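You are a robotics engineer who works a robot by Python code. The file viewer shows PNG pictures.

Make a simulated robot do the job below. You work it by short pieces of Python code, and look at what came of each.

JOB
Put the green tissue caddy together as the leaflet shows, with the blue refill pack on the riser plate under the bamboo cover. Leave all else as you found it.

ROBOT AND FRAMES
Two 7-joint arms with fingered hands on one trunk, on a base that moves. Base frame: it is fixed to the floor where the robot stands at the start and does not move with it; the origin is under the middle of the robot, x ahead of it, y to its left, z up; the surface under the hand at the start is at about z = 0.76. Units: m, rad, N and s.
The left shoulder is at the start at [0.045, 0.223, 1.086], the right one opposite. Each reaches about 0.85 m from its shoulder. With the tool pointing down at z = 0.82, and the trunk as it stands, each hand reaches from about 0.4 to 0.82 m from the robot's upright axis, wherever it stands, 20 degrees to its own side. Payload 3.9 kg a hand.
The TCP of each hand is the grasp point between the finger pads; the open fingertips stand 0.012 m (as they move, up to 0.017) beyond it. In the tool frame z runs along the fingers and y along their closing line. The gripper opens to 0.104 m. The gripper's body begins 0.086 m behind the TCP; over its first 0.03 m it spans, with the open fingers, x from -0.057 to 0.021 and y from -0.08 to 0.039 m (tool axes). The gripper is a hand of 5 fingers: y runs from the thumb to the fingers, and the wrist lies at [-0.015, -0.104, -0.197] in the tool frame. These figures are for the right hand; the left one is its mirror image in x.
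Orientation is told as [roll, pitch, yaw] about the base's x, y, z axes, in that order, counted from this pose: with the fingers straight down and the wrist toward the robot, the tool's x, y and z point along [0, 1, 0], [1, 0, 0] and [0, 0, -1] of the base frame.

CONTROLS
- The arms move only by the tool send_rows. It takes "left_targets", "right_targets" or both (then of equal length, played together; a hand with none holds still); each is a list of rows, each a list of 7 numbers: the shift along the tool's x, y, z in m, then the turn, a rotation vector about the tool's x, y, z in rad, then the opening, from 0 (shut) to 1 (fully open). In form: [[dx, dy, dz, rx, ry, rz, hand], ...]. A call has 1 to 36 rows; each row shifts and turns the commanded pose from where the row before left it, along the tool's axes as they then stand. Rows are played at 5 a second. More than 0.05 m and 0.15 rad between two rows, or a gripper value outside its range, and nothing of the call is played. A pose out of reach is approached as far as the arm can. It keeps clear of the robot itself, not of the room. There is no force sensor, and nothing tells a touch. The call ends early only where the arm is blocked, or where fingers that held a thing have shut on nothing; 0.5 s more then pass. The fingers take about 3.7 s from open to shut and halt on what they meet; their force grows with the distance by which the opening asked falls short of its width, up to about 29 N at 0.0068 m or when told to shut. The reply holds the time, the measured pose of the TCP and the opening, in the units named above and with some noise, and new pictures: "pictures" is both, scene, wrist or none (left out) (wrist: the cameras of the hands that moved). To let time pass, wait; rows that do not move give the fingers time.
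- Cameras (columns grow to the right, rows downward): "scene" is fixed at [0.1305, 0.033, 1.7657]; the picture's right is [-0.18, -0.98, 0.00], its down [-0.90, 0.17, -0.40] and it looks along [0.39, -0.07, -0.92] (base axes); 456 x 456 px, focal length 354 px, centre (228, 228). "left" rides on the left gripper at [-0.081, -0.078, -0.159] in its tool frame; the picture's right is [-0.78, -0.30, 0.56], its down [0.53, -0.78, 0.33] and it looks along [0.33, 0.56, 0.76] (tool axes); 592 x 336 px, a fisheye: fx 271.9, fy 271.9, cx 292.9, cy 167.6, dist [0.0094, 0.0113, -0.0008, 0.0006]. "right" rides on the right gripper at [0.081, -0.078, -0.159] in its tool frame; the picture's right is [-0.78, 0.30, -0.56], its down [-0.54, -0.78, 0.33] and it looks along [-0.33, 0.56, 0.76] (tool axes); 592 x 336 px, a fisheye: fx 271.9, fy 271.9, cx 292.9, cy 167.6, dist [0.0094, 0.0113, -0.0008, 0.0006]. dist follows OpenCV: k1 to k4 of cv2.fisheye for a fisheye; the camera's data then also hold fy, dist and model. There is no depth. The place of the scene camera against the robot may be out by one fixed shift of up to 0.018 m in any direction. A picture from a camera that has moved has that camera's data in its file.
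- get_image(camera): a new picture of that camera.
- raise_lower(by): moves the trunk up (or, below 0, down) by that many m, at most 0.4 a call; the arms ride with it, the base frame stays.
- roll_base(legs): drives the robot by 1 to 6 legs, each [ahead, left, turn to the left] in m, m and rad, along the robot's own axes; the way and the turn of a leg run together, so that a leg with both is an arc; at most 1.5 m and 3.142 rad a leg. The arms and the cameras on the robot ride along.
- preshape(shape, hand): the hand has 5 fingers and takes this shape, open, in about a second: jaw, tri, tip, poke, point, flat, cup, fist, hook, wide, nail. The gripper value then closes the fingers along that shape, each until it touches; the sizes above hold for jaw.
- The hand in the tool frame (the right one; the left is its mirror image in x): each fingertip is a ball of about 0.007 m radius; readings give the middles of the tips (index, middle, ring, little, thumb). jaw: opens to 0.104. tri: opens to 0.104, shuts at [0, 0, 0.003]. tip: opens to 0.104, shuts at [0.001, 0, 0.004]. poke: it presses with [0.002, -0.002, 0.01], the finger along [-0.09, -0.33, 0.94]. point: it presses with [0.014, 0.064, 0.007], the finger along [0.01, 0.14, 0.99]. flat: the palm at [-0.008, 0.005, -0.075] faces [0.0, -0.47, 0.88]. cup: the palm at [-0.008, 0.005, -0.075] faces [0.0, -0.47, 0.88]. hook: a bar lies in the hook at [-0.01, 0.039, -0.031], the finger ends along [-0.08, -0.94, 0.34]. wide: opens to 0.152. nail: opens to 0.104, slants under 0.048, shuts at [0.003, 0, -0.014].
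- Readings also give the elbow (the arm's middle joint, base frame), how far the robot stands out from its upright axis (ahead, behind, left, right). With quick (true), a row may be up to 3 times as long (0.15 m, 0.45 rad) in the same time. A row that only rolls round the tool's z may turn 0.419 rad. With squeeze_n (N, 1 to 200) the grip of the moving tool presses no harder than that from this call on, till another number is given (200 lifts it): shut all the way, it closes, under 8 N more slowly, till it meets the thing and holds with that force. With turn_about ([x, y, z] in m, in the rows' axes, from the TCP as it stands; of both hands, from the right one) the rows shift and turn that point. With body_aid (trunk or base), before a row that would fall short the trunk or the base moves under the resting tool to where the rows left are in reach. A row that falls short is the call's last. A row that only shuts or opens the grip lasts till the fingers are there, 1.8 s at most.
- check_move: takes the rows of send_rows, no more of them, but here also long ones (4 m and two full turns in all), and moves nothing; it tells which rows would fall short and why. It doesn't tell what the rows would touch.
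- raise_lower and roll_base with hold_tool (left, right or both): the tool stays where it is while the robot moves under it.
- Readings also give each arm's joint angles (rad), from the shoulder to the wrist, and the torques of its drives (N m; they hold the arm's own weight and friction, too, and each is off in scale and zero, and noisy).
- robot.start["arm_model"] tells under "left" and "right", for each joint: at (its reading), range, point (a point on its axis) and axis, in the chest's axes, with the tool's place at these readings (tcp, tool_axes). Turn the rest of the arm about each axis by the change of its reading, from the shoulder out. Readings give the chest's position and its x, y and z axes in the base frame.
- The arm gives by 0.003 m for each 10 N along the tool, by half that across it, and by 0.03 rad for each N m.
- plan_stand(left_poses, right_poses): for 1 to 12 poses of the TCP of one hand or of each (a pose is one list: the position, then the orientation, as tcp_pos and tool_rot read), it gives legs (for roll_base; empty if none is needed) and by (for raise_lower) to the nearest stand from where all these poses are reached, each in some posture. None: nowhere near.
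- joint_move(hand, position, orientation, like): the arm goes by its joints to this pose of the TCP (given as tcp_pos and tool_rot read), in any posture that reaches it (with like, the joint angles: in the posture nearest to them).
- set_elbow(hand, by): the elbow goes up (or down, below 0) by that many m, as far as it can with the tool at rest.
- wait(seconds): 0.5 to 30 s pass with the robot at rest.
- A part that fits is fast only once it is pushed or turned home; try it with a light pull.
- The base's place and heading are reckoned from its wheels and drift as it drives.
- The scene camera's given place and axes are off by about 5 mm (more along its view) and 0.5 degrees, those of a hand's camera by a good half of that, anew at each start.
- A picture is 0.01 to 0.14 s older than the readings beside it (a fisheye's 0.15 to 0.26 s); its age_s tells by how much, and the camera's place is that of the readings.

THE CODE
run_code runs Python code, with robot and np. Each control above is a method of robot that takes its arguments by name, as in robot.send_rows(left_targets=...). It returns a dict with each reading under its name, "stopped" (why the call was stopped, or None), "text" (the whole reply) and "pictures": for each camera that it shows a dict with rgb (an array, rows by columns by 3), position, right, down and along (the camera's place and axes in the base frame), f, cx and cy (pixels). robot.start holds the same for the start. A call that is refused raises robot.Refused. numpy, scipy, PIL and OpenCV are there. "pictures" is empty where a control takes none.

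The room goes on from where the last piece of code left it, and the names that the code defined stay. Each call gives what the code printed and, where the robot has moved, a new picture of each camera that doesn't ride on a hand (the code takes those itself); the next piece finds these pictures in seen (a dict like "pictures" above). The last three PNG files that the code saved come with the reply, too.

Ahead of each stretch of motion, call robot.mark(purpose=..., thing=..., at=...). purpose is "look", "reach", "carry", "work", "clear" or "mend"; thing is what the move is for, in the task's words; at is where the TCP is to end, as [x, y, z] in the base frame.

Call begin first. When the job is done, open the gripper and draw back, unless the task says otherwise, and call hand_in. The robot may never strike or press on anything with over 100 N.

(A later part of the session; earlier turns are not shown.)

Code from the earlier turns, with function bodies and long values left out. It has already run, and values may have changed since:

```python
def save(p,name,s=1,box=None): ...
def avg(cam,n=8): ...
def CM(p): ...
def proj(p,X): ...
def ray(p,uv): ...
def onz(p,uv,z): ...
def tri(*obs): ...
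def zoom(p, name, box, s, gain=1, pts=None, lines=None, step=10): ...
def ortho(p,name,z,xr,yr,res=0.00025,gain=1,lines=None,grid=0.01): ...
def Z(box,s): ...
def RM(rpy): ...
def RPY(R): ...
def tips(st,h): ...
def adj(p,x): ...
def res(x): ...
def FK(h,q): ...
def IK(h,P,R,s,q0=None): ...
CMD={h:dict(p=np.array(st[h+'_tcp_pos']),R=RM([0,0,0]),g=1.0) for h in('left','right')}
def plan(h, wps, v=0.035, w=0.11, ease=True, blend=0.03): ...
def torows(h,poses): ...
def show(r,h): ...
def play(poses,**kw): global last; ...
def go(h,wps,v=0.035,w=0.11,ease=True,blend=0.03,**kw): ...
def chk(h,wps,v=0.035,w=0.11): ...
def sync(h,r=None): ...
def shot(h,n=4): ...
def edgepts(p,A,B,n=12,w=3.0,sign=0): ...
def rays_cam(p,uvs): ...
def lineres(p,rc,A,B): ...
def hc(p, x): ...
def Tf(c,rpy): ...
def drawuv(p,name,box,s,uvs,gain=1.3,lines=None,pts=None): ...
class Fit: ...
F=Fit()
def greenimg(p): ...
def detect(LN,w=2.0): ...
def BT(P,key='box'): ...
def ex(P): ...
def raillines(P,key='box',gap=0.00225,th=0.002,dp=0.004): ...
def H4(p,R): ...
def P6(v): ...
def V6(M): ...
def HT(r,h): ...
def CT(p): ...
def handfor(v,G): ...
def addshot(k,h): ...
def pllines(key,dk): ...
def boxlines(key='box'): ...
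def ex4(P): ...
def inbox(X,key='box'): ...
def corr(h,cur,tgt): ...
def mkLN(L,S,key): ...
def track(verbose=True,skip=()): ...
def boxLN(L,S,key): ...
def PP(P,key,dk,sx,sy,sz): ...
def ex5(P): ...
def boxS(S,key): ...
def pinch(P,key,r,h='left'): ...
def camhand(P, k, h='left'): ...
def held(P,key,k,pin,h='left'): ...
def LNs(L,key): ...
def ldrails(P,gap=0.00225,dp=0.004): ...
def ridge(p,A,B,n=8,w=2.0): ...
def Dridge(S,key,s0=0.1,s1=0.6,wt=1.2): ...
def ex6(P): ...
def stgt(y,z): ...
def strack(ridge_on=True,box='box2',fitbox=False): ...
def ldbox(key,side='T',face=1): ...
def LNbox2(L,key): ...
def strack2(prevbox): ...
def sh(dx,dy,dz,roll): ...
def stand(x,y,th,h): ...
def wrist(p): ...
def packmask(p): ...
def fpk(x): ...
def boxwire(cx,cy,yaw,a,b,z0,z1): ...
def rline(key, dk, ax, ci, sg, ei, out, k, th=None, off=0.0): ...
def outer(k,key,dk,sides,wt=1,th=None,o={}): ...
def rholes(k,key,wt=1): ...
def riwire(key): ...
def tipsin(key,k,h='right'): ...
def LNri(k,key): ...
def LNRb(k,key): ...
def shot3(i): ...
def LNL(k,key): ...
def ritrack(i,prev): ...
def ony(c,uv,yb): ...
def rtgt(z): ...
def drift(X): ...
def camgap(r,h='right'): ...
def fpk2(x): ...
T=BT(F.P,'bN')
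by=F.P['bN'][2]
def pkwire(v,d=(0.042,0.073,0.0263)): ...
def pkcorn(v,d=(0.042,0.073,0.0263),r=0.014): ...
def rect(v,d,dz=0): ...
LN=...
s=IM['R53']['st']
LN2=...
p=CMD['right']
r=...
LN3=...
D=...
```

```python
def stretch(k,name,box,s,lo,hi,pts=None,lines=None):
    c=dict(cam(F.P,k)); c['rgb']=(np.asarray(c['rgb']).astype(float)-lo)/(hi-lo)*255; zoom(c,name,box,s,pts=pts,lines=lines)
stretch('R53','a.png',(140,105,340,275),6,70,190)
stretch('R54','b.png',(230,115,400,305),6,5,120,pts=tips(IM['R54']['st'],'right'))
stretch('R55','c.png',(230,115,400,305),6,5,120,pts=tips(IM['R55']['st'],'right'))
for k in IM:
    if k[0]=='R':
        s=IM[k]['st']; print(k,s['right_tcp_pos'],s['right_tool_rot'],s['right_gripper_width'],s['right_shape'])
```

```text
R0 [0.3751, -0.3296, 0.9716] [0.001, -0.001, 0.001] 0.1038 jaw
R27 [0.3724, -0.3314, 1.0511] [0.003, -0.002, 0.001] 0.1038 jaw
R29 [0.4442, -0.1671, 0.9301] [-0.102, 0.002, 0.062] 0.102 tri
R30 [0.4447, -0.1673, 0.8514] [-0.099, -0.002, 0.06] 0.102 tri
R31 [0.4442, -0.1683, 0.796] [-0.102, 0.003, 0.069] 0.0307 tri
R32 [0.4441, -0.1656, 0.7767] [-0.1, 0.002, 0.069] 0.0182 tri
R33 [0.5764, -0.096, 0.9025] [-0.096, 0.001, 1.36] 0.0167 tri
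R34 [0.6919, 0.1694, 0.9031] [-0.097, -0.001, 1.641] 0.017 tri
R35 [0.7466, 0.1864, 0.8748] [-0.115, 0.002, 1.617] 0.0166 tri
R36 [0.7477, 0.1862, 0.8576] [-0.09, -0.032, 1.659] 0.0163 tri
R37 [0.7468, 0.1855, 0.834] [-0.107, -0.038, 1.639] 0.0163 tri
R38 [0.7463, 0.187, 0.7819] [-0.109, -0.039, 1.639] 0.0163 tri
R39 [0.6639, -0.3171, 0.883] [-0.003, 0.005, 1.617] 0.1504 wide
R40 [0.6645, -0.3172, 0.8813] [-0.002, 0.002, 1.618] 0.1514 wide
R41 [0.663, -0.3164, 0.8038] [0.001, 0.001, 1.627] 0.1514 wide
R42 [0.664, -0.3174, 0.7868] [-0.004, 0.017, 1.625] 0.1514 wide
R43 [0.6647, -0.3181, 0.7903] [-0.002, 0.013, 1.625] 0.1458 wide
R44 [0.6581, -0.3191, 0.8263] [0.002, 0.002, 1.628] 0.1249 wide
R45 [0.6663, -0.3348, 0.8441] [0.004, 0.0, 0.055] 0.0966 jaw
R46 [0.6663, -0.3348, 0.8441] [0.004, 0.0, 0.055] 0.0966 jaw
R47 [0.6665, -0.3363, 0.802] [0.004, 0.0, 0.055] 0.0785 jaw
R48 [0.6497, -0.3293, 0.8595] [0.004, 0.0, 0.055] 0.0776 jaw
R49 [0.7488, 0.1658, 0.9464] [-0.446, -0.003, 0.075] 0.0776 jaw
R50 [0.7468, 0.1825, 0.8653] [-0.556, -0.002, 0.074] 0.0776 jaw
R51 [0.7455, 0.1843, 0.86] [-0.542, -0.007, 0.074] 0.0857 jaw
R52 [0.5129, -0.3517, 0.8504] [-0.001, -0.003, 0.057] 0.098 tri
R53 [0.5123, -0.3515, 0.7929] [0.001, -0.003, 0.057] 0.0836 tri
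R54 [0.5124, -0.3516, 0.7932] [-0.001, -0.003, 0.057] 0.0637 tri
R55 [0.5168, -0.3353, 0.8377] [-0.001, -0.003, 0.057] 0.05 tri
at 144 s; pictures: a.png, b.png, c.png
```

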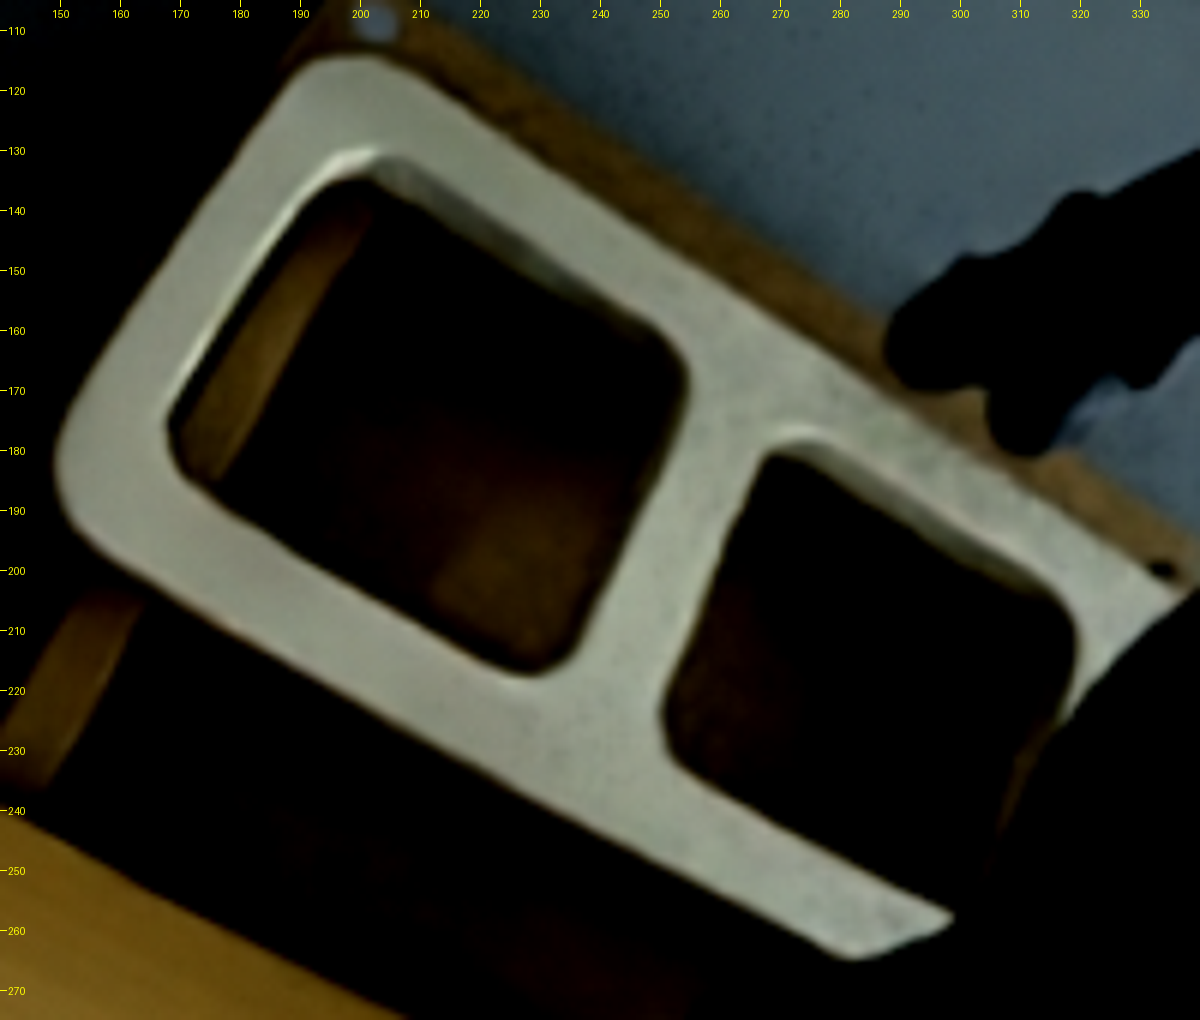

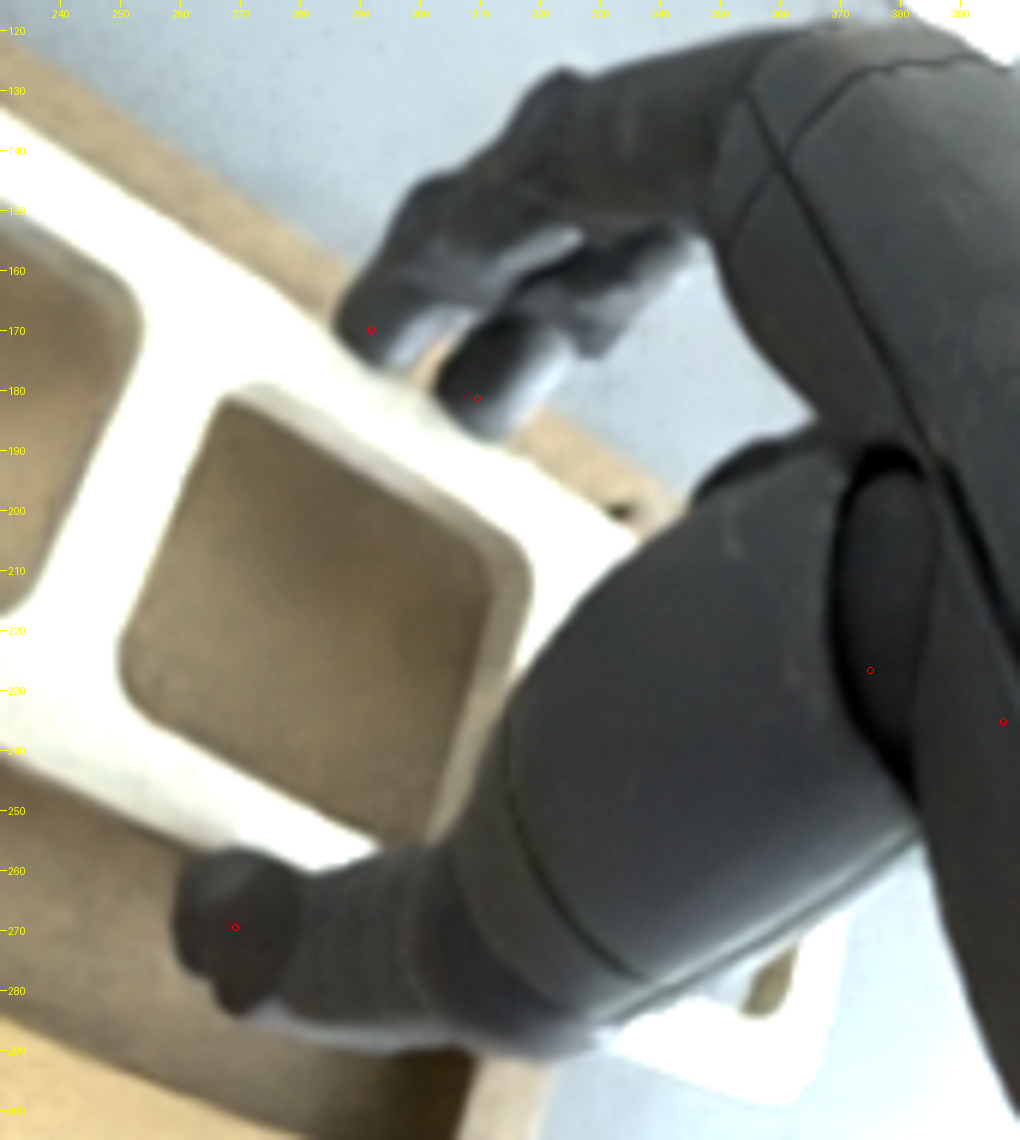

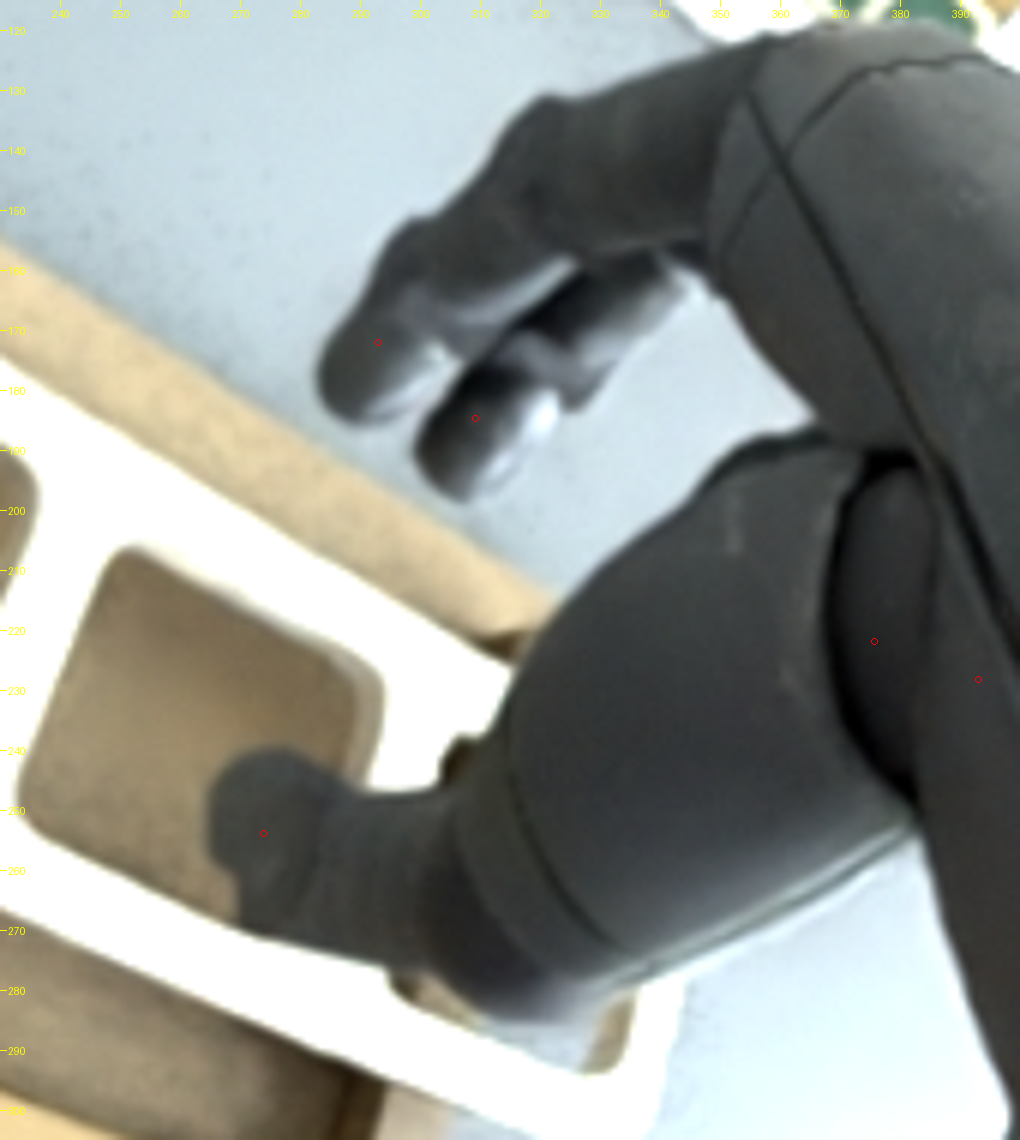

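```python
M=P6(F.P['fr3']); gp=(M@[-0.0341+0.0052,0,0,1])[:3]; print(gp)
robot.mark(purpose='mend',thing='white three-window frame',at=[float(gp[0]),float(gp[1]),0.79])
W=[([gp[0],gp[1],0.822],[0,-0.09,0.068],0.17),([gp[0],gp[1],0.808],[0,-0.09,0.068],0.17)]
t=chk('right',W+[([gp[0],gp[1],0.79],None,None)])
if t.startswith('every'):
    ps=[(a,b,0.17) for a,b,c in plan('right',W,v=0.01,blend=0.01)]
    r=play({'right':ps+[ps[-1]]},squeeze_n=8)
    print(np.round([(np.linalg.inv(M)@np.r_[x,1])[:3] for x in tips(r,'right')],4), r['right_fingertips'])
    shot3(56)
    zoom(cam(F.P,'R56'),'a.png',(130,60,420,316),4,lines=rect(F.P['fr3'],F.P['fd'])+rect(F.P['co2'],F.P['cd']),gain=1.3,pts=tips(r,'right'))
```

```text
[ 0.4784 -0.3464  0.7917]
every row is in reach
right fingertips at the last pose, as now bent (base frame): [[0.51, -0.336, 0.788], [0.51, -0.354, 0.788], [0.467, -0.373, 0.847], [0.467, -0.384, 0.852], [0.445, -0.349, 0.783]]
right t 146.0 stop None pos [0.4777, -0.3471, 0.8067] rot [0.001, -0.086, 0.064] w 0.0189 | err mm [-0.7 -0.7 -1.3] tq [-4.82, -0.34, 5.45, 2.42, 0.14, 0.49, 0.09]
[[-0.0129  0.0085  0.0125]
 [-0.014  -0.0097  0.0127]
 [-0.0409 -0.0252  0.0696]
 [-0.0426 -0.0366  0.0765]
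 [-0.0464 -0.0008  0.0112]] [[0.0091, 0.0164, 0.004], [-0.0091, 0.0154, 0.0037], [-0.0246, -0.0065, -0.0553], [-0.036, -0.0076, -0.0624], [-0.0002, -0.0171, 0.0024]]
at 146 s; pictures: scene, a.png
```

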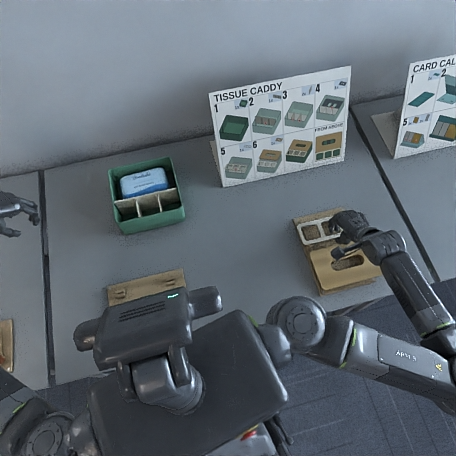

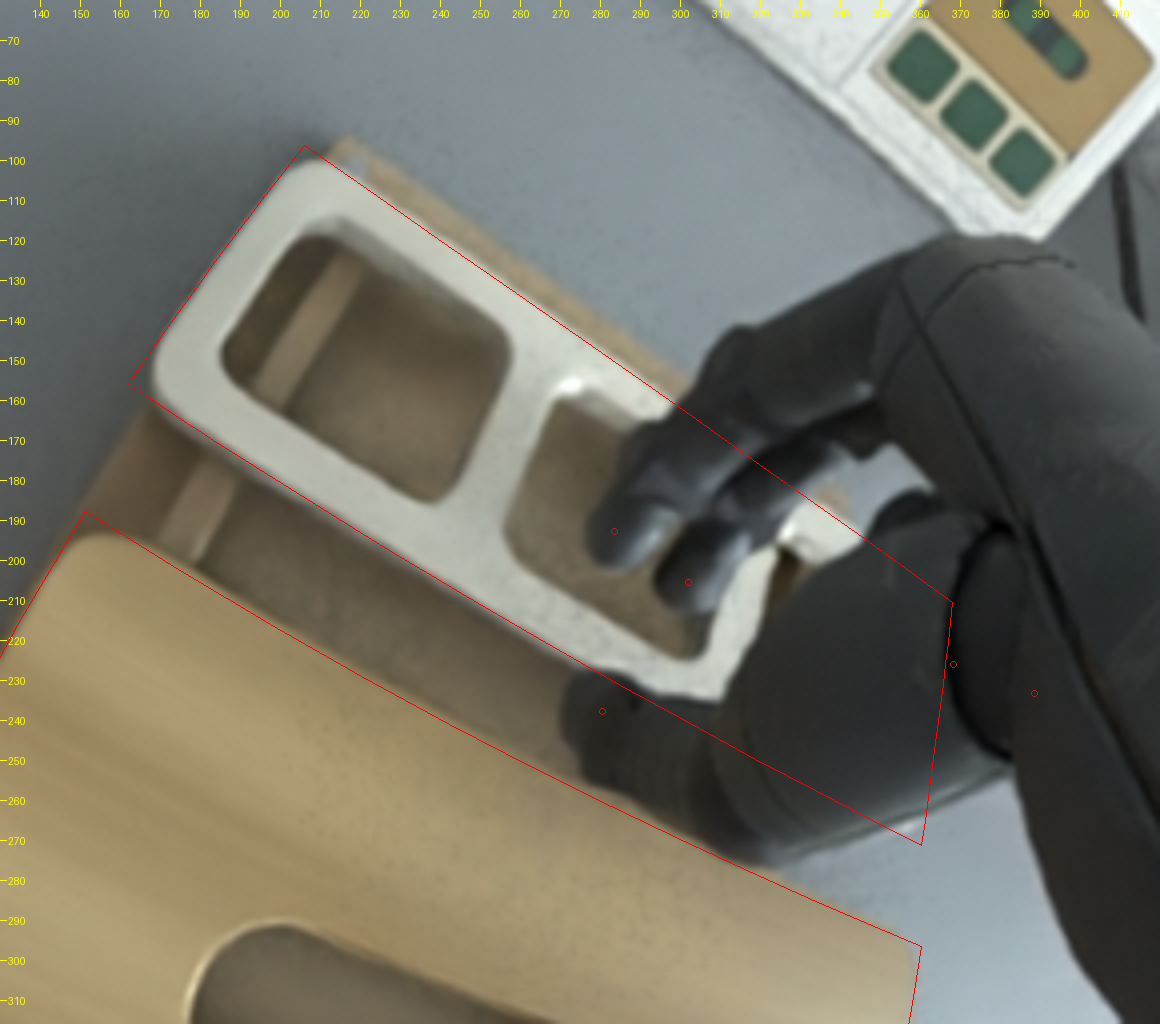

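```python
LN4=LN2+LN3+outer('R56','fr3','fd',[('+x',.55,.92),('-x',.55,.92),('+y',.2,.8)])+outer('R56','co2','cd',[('+x',.55,.92),('+x',.08,.25),('+y',.4,.88)])
ex=lambda P:np.array([(P['fr2'][2]-P['fr3'][2])/0.0001])
for w in (2.5,1.5):
    D=detect(LN4,w); F.solve(mkres(D,extra=ex),['fr2','fr3','co2','fd','cd','nR52','nR48','nR53','nR55','nR56'])
report(D); print(F.P['fr2'],F.P['fr3'],F.P['fd'],F.P['co2'],F.P['cd'],F.P['nR55'],F.P['nR56'])
print(V6(np.linalg.inv(P6(F.P['fr3']))@camhand(F.P,'R56','right')))
ortho(cam(F.P,'R56'),'a.png',F.P['fr3'][2],(0.38,0.57),(-0.46,-0.24),res=0.0002,gain=1.3,lines=rect(F.P['fr3'],F.P['fd'])+rect(F.P['co2'],F.P['cd']))
```

```text
0:R52 n10 0.05/0.10; 1:R52 n10 -0.30/0.15; 2:R52 n10 0.01/0.12; 3:S49 n10 -0.45/0.14; 4:S49 n10 -0.41/0.18; 5:S49 n10 -0.12/0.12; 6:S49 n10 -0.28/0.08; 7:R48 n10 0.02/0.06; 8:R48 n10 0.08/0.09; 9:R52 n10 0.19/0.13; 10:R52 n10 0.13/0.73; 11:R52 n10 0.06/0.15; 12:S49 n10 -0.56/0.26; 13:S49 n10 0.15/0.09; 14:S49 n10 -0.10/0.09; 15:S49 n10 -0.55/0.14; 16:R53 n10 -0.10/0.20; 17:R53 n10 0.34/0.32; 18:R53 n10 -0.02/0.15; 19:R53 n10 0.01/0.43; 20:R53 n10 -0.03/0.18; 21:R53 n10 -0.02/0.19; 22:R53 n10 -0.11/0.66; 23:R55 n10 0.22/0.10; 24:R55 n10 -0.12/0.18; 25:R55 n10 -0.02/0.09; 26:R55 n10 0.01/0.09; 27:S55 n10 -0.43/0.18; 28:S55 n10 -0.49/0.16; 29:S55 n10 -0.26/0.11; 30:R55 n10 -0.06/0.27; 31:R55 n10 0.04/0.13; 32:R56 n10 -0.09/0.12; 33:R56 n6 0.22/0.82; 34:R56 n10 0.04/0.09; 35:R56 n10 -0.06/0.19; 36:R56 n10 0.16/0.45; 37:R56 n10 -0.02/0.14; 
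[ 0.5116 -0.3524  0.7911  0.      0.      0.0624] [ 0.5073 -0.3447  0.7911  0.      0.      0.0661] [0.0342 0.0976 0.0026] [ 0.3905 -0.3577  0.7923  0.      0.      0.0685] [0.0595 0.0971 0.004 ] [-0.0008  0.0001  0.0005 -0.0003 -0.0007  0.0004] [-0.0004  0.0007 -0.0006 -0.0006 -0.0003  0.0004]
[-0.0306  0.      0.0149  3.0564  0.0007  1.5665]
at 146 s; pictures: a.png
```

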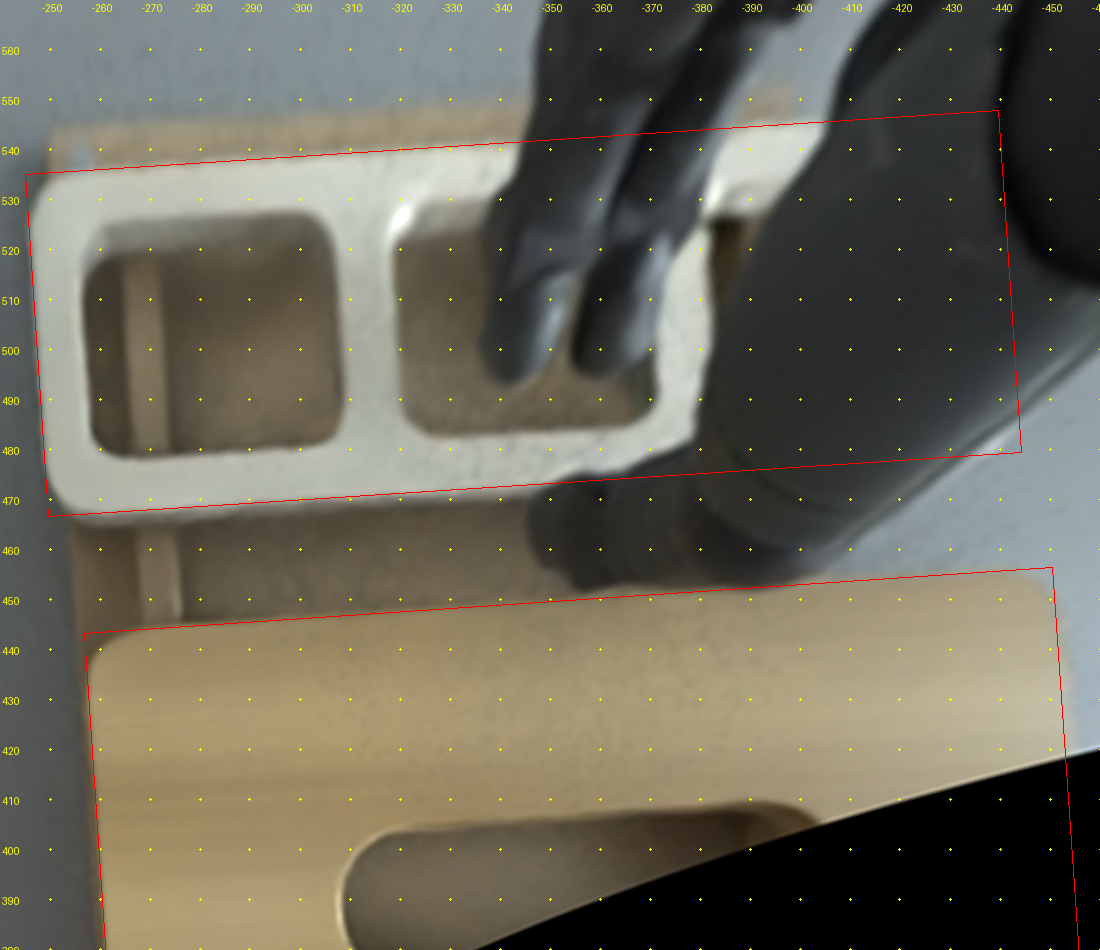

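```python
p=CMD['right']; tp=p['p']+np.array([0.0016,0,-0.0166])
ps=plan('right',[(tp+[0,0,0.008],None,None),(tp,None,None)],v=0.007,blend=0.002)
r=play({'right':ps})
r=play({'right':[(tp,p['R'],0.0)]*2},squeeze_n=8)
M=P6(F.P['fr3'])
print(np.round([(np.linalg.inv(M)@np.r_[x,1])[:3] for x in tips(r,'right')],4), r['right_fingertips'])
shot3(57)
zoom(cam(F.P,'R57'),'a.png',(130,60,420,316),4,lines=rect(F.P['fr3'],F.P['fd']),gain=1.3,pts=tips(r,'right'))
if 0.005<r['right_gripper_width']<0.013:
    ps=plan('right',[(tp+[0,0,0.012],None,None)],v=0.005)
    r=play({'right':ps+[ps[-1]]}); print(r['right_fingertips'])
    shot3(58)
    zoom(cam(F.P,'R58'),'b.png',(130,60,420,316),4,lines=rect(F.P['fr3']+[0,0,0.012,0,0,0],F.P['fd']),gain=1.3,pts=tips(r,'right'))
```

```text
right t 147.3 stop None pos [0.4804, -0.3474, 0.7915] rot [0.001, -0.086, 0.064] w 0.0189 | err mm [ 0.4 -1.   0.1] tq [-4.87, -1.02, 4.9, 2.11, -0.05, 0.54, 0.19]
right t 149.1 stop None pos [0.4805, -0.3472, 0.7914] rot [0.001, -0.086, 0.064] w 0.0084 | err mm [ 0.5 -0.8 -0. ] tq [-4.76, -1.13, 5.33, 1.98, 0.04, 0.66, 0.1]
[[-0.0173  0.0085 -0.0026]
 [-0.0175 -0.0095 -0.0022]
 [-0.0392 -0.0258  0.061 ]
 [-0.0396 -0.0369  0.0673]
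 [-0.0377 -0.0004 -0.0037]] [[0.0092, 0.0093, 0.0038], [-0.0088, 0.0092, 0.0033], [-0.0251, -0.007, -0.0615], [-0.0361, -0.0068, -0.0678], [0.0003, -0.0111, 0.0031]]
right t 150.2 stop None pos [0.4792, -0.3476, 0.8028] rot [0.001, -0.086, 0.064] w 0.0082 | err mm [-0.8 -1.2 -0.6] tq [-5.33, -0.88, 5.48, 2.07, 0.05, 0.56, 0.21]
[[0.0081, 0.0098, 0.0048], [-0.0082, 0.01, 0.0041], [-0.0251, -0.0052, -0.0654], [-0.037, -0.0069, -0.0707], [0.0003, -0.0111, 0.0031]]
at 150 s; pictures: scene, a.png, b.png
```

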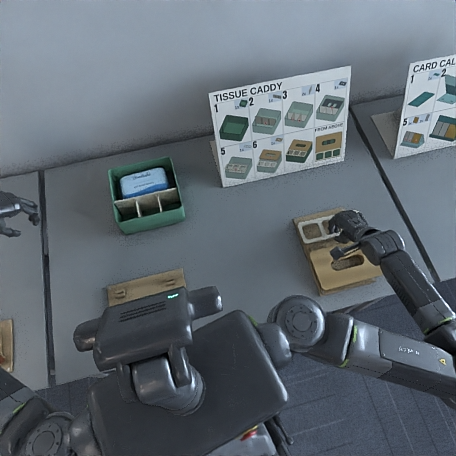

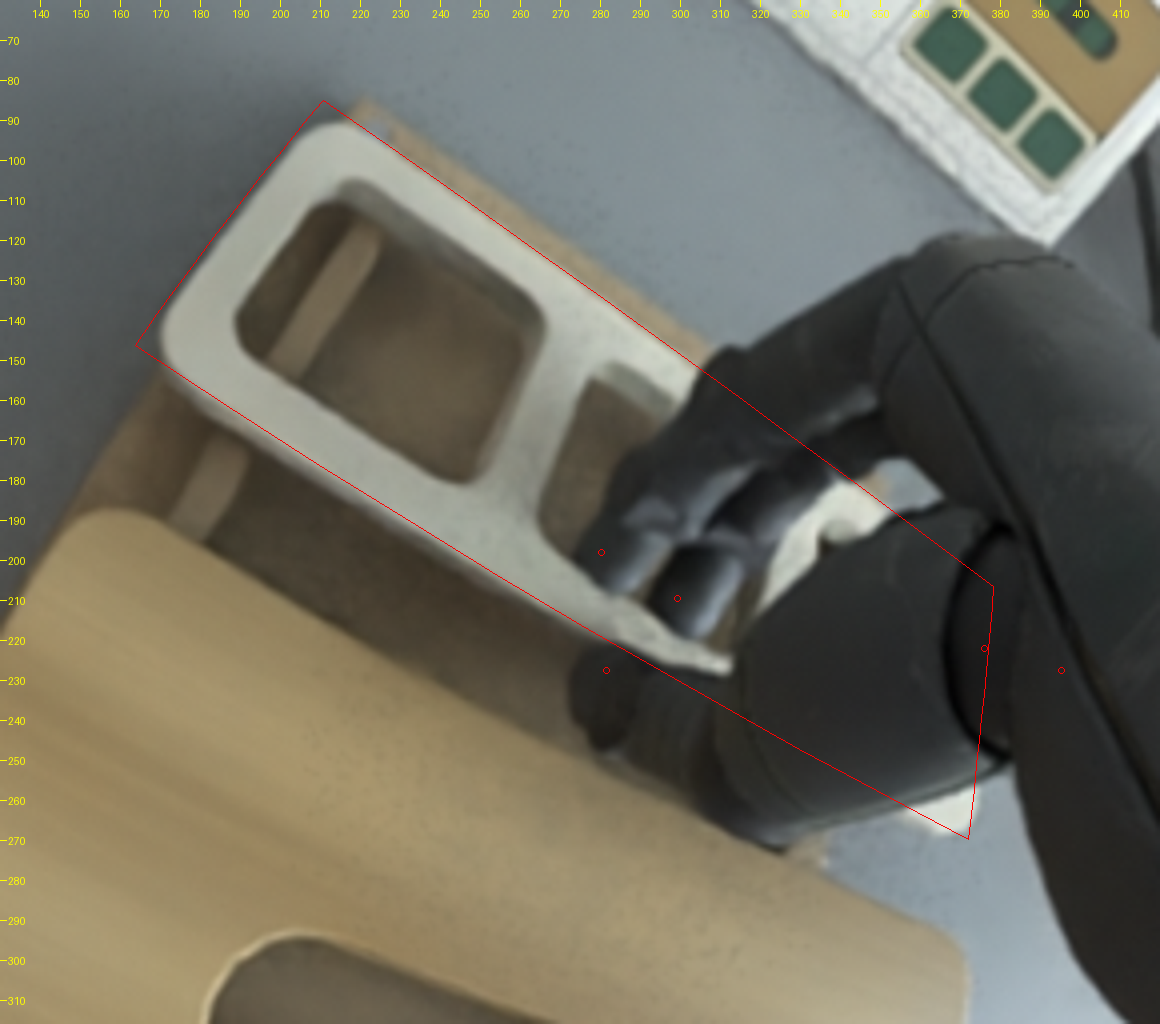

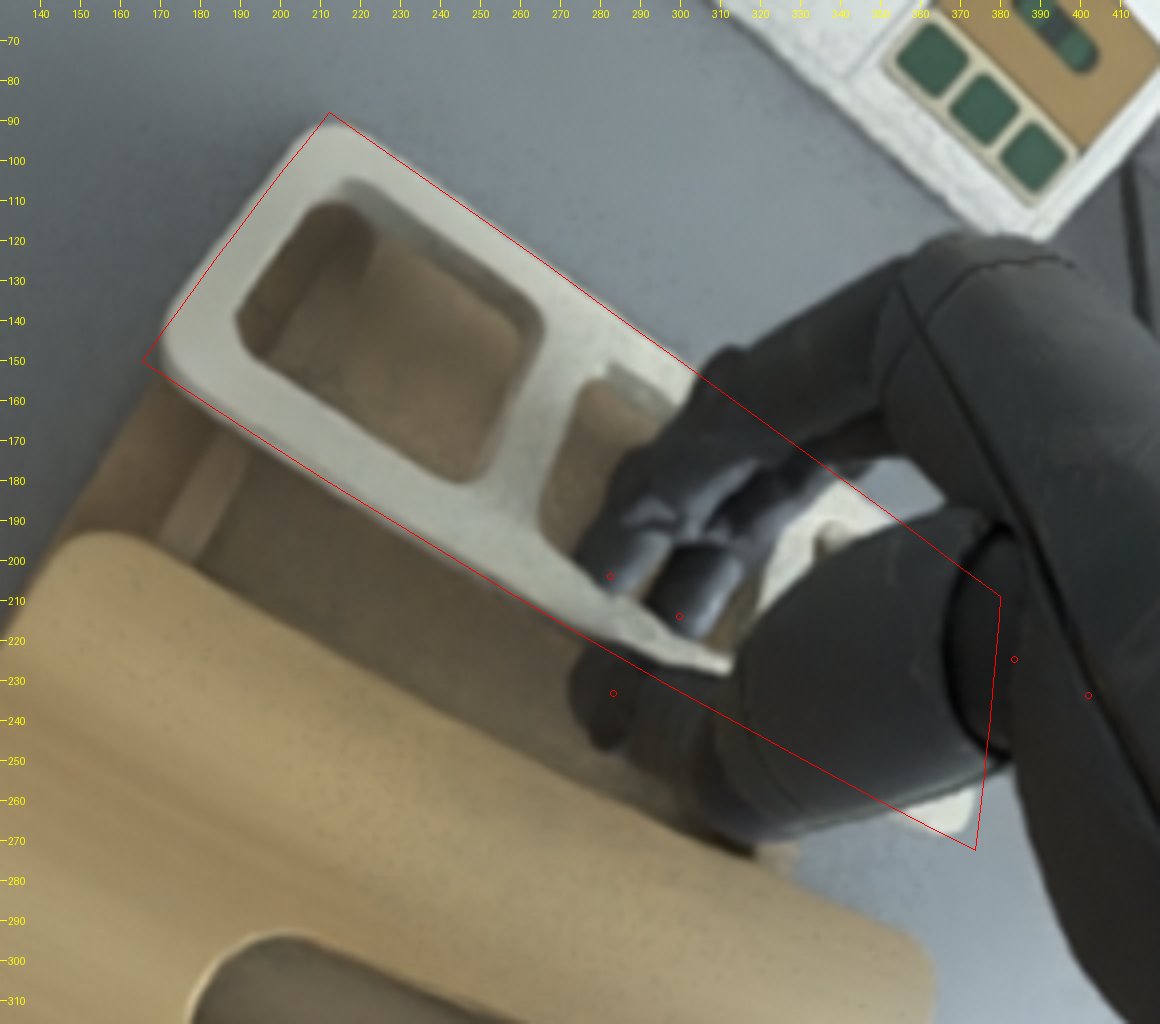

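```python
tg=T(-0.0875,-0.0003,0.882)
robot.mark(purpose='carry',thing='white three-window frame',at=[float(tg[0]),float(tg[1]),0.857])
W=[([0.485,-0.32,0.835],None,None),([0.55,0.0,0.89],[0,-0.09,0.073],None),(tg+[-0.01,-0.025,0.008],[0,-0.09,by+0.002],None),(tg,None,None)]
t=chk('right',W)
if t.startswith('every'):
    ps=plan('right',W,v=0.032,blend=0.025)
    r=play({'right':ps+[ps[-1]]}); print(r['right_fingertips'])
    shot3(59)
    zoom(cam(F.P,'R59'),'a.png',(130,30,420,316),4,gain=1.3,lines=boxlines('bN'))
    zoom(cam(F.P,'L59'),'b.png',(220,0,400,130),6,gain=1.3,lines=boxlines('bN'))
    zoom(cam(F.P,'S59'),'c.png',(90,130,210,250),8)
```

```text
right hand would fall short: row 5, 6, 7, 8, 9, 10, 11, 12, 13, 14, 15, 16 (row 5: joint 4 at its end (1 is at the shoulder); short by 0.018 m and 0.0 rad; another posture of the arm reaches the last pose; with body_aid the robot looks for a place from which the rows are in reach)
right fingertips at the last pose, as now bent (base frame): [[0.635, 0.184, 0.877], [0.636, 0.168, 0.877], [0.616, 0.149, 0.945], [0.615, 0.137, 0.95], [0.613, 0.174, 0.876]]
at 150 s; pictures: scene
```

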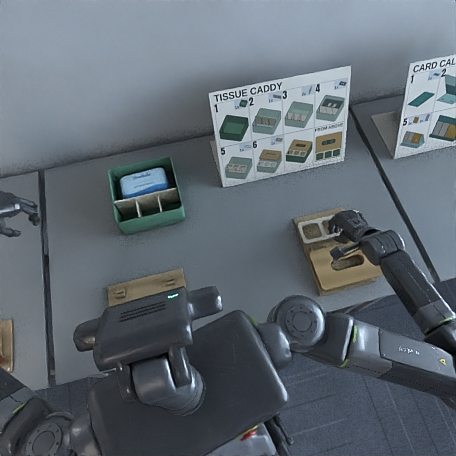

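```python
W=[([0.50,-0.335,0.83],None,None),([0.59,-0.22,0.86],None,None),([0.615,-0.06,0.893],[0,-0.09,0.073],None),(tg+[-0.002,-0.025,0.008],[0,-0.09,by+0.002],None),(tg,None,None)]
t=robot.check_move(right_targets=torows('right',plan('right',W,v=0.032,blend=0.025)))['text']; print(t)
if t.startswith('every'):
    ps=plan('right',W,v=0.032,blend=0.025)
    r=play({'right':ps+[ps[-1]]}); print(r['right_fingertips'],r['right_joint angles'],r['right_elbow'])
    shot3(59)
    zoom(cam(F.P,'R59'),'a.png',(130,30,420,316),4,gain=1.3,lines=boxlines('bN'))
    zoom(cam(F.P,'L59'),'b.png',(220,0,400,130),6,gain=1.3,lines=boxlines('bN'))
    zoom(cam(F.P,'S59'),'c.png',(90,130,210,250),8)
```

```text
every row is in reach
right fingertips at the last pose, as now bent (base frame): [[0.634, 0.184, 0.877], [0.636, 0.167, 0.877], [0.616, 0.149, 0.944], [0.615, 0.137, 0.95], [0.613, 0.174, 0.876]]
right t 155.5 stop None pos [0.6249, 0.1761, 0.8777] rot [0.001, -0.088, 0.077] w 0.0072 | err mm [ 0.1  0.5 -4.3] tq [14.64, 0.01, 5.62, 0.58, -1.25, -0.25, 0.13]
[[0.0081, 0.0098, 0.0048], [-0.0082, 0.01, 0.0041], [-0.0251, -0.0052, -0.0654], [-0.037, -0.0069, -0.0707], [0.0, -0.0111, 0.0033]] [1.843, 0.476, -1.805, 1.977, 0.897, -1.494, 1.792] [0.54, -0.147, 1.1261]
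at 155 s; pictures: scene, a.png, b.png, c.png
```

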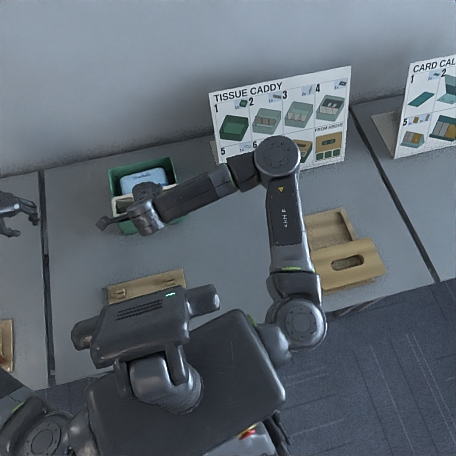

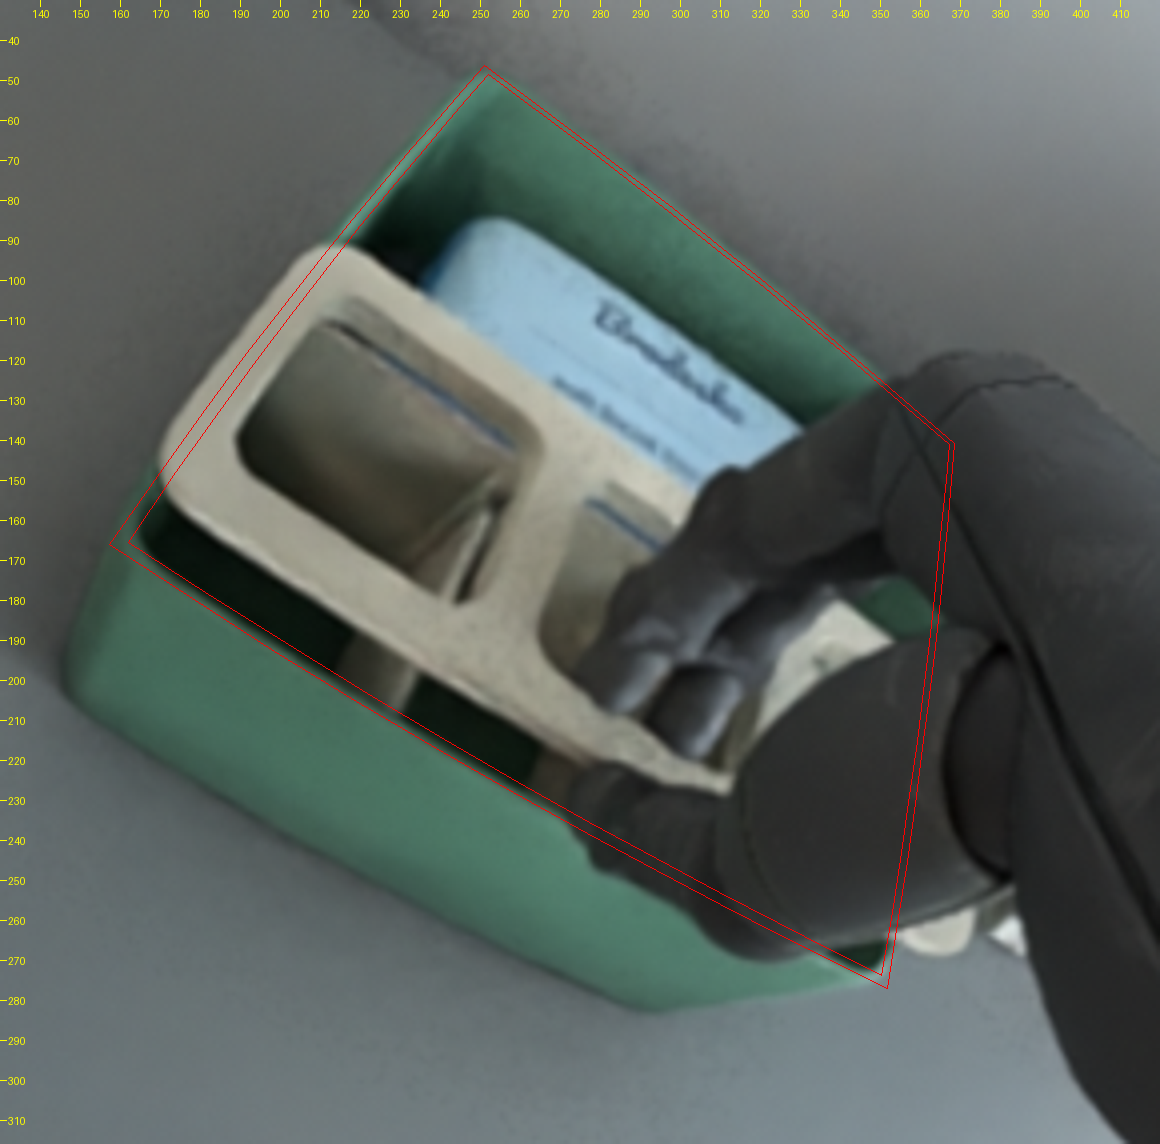

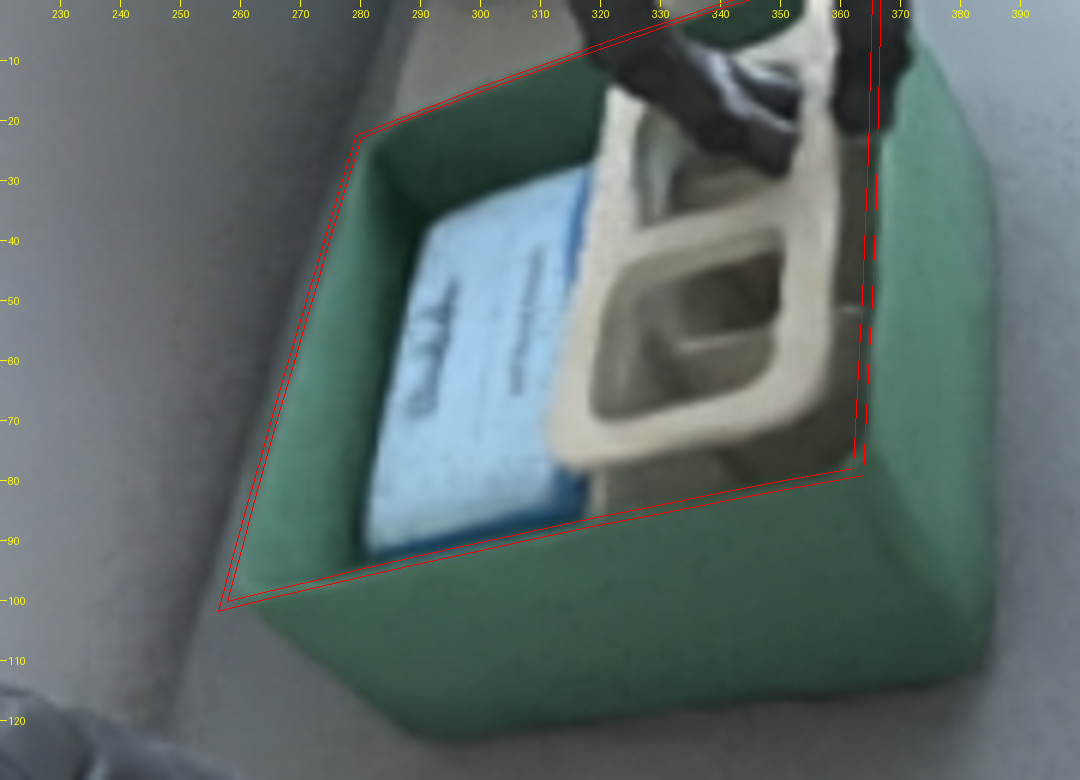

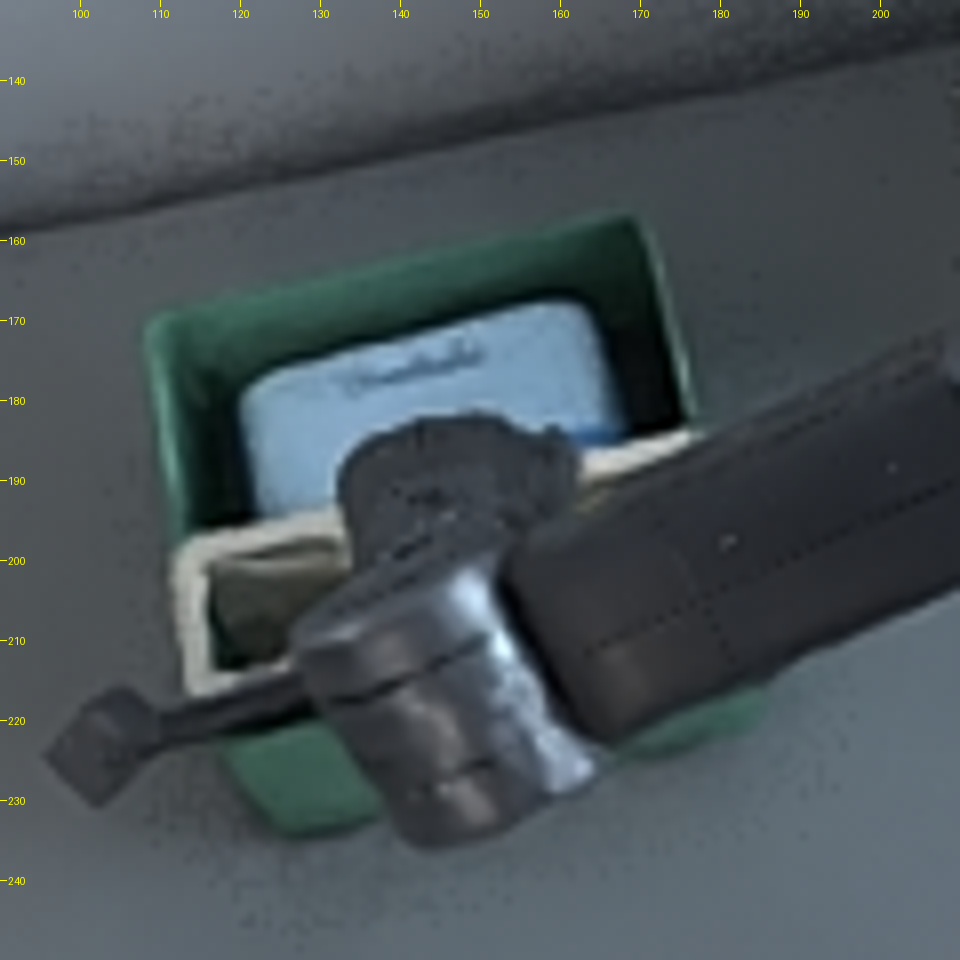

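```python
F.add('fw',np.array([0.0235,0.088,0.0365,0.026,0.0072]),[.001,.001,.001,.001,.001])
def seg(key,fa,fb):
    def f(P):
        M=P6(P[key]); return (M@np.r_[fa(P),1])[:3],(M@np.r_[fb(P),1])[:3]
    return f
def winL(k,key,far=True):
    L=[(k,seg(key,lambda P:[-P['fw'][0],.046,0],lambda P:[-P['fw'][0],.078,0]),0,1,1,{'n':6})]
    if far: L+=[(k,seg(key,lambda P:[P['fw'][0],.046,-P['fw'][4]],lambda P:[P['fw'][0],.078,-P['fw'][4]]),0,1,.5,{'n':6})]
    L+=[(k,seg(key,lambda P:[-.014,P['fw'][3],0],lambda P:[.012,P['fw'][3],0]),0,1,1,{'n':5})]
    return L
def winE(k,key): return [(k,seg(key,lambda P:[-.014,P['fw'][1],0],lambda P:[.012,P['fw'][1],0]),0,1,1,{'n':5})]
F.add('fr4',F.P['fr3'].copy(),[.003,.003,.0004,.003,.01,.03])
LN5=LN4+winL('R52','fr2')+winL('R53','fr2')+winL('R55','fr3')+winL('R56','fr3')+winE('R56','fr3')
LN5+=outer('R57','fr4','fd',[('+x',.6,.92),('+x',.1,.22),('-x',.6,.92),('+y',.2,.8)])+winL('R57','fr4')+winE('R57','fr4')+outer('R57','co2','cd',[('+x',.58,.92),('+x',.08,.25),('+y',.5,.88),('-y',.6,.88)])
for w in (2.5,1.5):
    D=detect(LN5,w); F.solve(mkres(D,extra=ex),['fr2','fr3','fr4','fw','co2','fd','cd','nR52','nR48','nR53','nR55','nR56','nR57'])
report(D); print(F.P['fr4'],F.P['fw'],F.P['fd'],F.P['cd'],F.P['co2'])
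Gf=np.linalg.inv(camhand(F.P,'R57','right'))@P6(F.P['fr4'])
def frwire(v):
    w=F.P['fw']; M=P6(np.array(v,float)); L=rect(v,F.P['fd'])+rect(v,F.P['fd'],-F.P['fd'][2])
    for y0,y1 in [(w[2],w[1]),(-w[3],w[3]),(-w[1],-w[2])]:
        L.append([(M@[a*w[0],y,0,1])[:3] for a,y in [(1,y0),(1,y1),(-1,y1),(-1,y0),(1,y0)]])
    return L
f5=V6(camhand(F.P,'R59','right')@Gf); print(f5)
zoom(cam(F.P,'R59'),'a.png',(130,30,420,316),4,gain=1.3,lines=frwire(f5))
zoom(cam(F.P,'L59'),'b.png',(270,0,400,110),9,gain=1.3,lines=frwire(f5))
stretch('L59','c.png',(290,0,390,100),11,30,200)
```

```text
0:R52 n10 0.14/0.10; 1:R52 n10 -0.29/0.14; 2:R52 n10 0.08/0.10; 3:S49 n10 -0.45/0.13; 4:S49 n10 -0.48/0.16; 5:S49 n10 -0.22/0.11; 6:S49 n10 -0.26/0.07; 7:R48 n10 0.03/0.05; 8:R48 n10 0.08/0.07; 9:R52 n10 0.21/0.14; 10:R52 n10 0.07/0.73; 11:R52 n10 0.03/0.15; 12:S49 n10 -0.57/0.27; 13:S49 n10 0.15/0.07; 14:S49 n10 -0.11/0.08; 15:S49 n10 -0.57/0.13; 16:R53 n10 -0.05/0.19; 17:R53 n10 0.21/0.32; 18:R53 n10 0.02/0.13; 19:R53 n10 -0.02/0.39; 20:R53 n10 -0.02/0.18; 21:R53 n10 0.01/0.19; 22:R53 n10 -0.16/0.66; 23:R55 n10 0.25/0.13; 24:R55 n10 -0.11/0.19; 25:R55 n10 -0.05/0.11; 26:R55 n10 -0.02/0.10; 27:S55 n10 -0.45/0.17; 28:S55 n10 -0.56/0.14; 29:S55 n10 -0.38/0.11; 30:R55 n10 -0.03/0.26; 31:R55 n10 0.01/0.15; 32:R56 n10 -0.19/0.14; 33:R56 n9 0.30/0.62; 34:R56 n10 -0.00/0.07; 35:R56 n10 -0.08/0.17; 36:R56 n10 0.12/0.44; 37:R56 n10 -0.02/0.12; 38:R52 n6 -0.04/0.10; 39:R52 n4 -0.44/0.11; 40:R52 n5 -0.11/0.10; 41:R53 n6 0.14/0.08; 42:R53 n6 0.01/0.49; 43:R53 n5 -0.11/0.21; 44:R55 n6 -0.10/0.19; 45:R55 n6 -0.03/0.19; 46:R55 n5 0.17/0.13; 47:R56 n6 -0.10/0.13; 48:R56 n5 0.30/0.53; 49:R56 n5 0.08/0.14; 50:R56 n5 0.00/0.24; 51:R57 n10 -0.01/0.19; 52:R57 n4 0.09/0.69; 53:R57 n7 0.01/0.80; 54:R57 n10 -0.01/0.16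; 55:R57 n6 -0.10/0.15; 56:R57 n4 -0.69/0.35; 57:R57 n5 0.03/0.23; 58:R57 n5 0.07/0.46; 59:R57 n10 -0.09/0.24; 60:R57 n9 0.14/0.39; 61:R57 n10 0.03/0.23; 62:R57 n5 0.01/0.46; 
[ 0.507  -0.3451  0.791  -0.0004  0.002   0.0713] [0.0239 0.088  0.0365 0.0257 0.0077] [0.0343 0.0975 0.0017] [0.0595 0.0971 0.004 ] [ 0.3906 -0.3579  0.7921 -0.      0.      0.0695]
[ 0.6535  0.179   0.8789  0.0025 -0.0022  0.0887]
at 155 s; pictures: a.png, b.png, c.png
```

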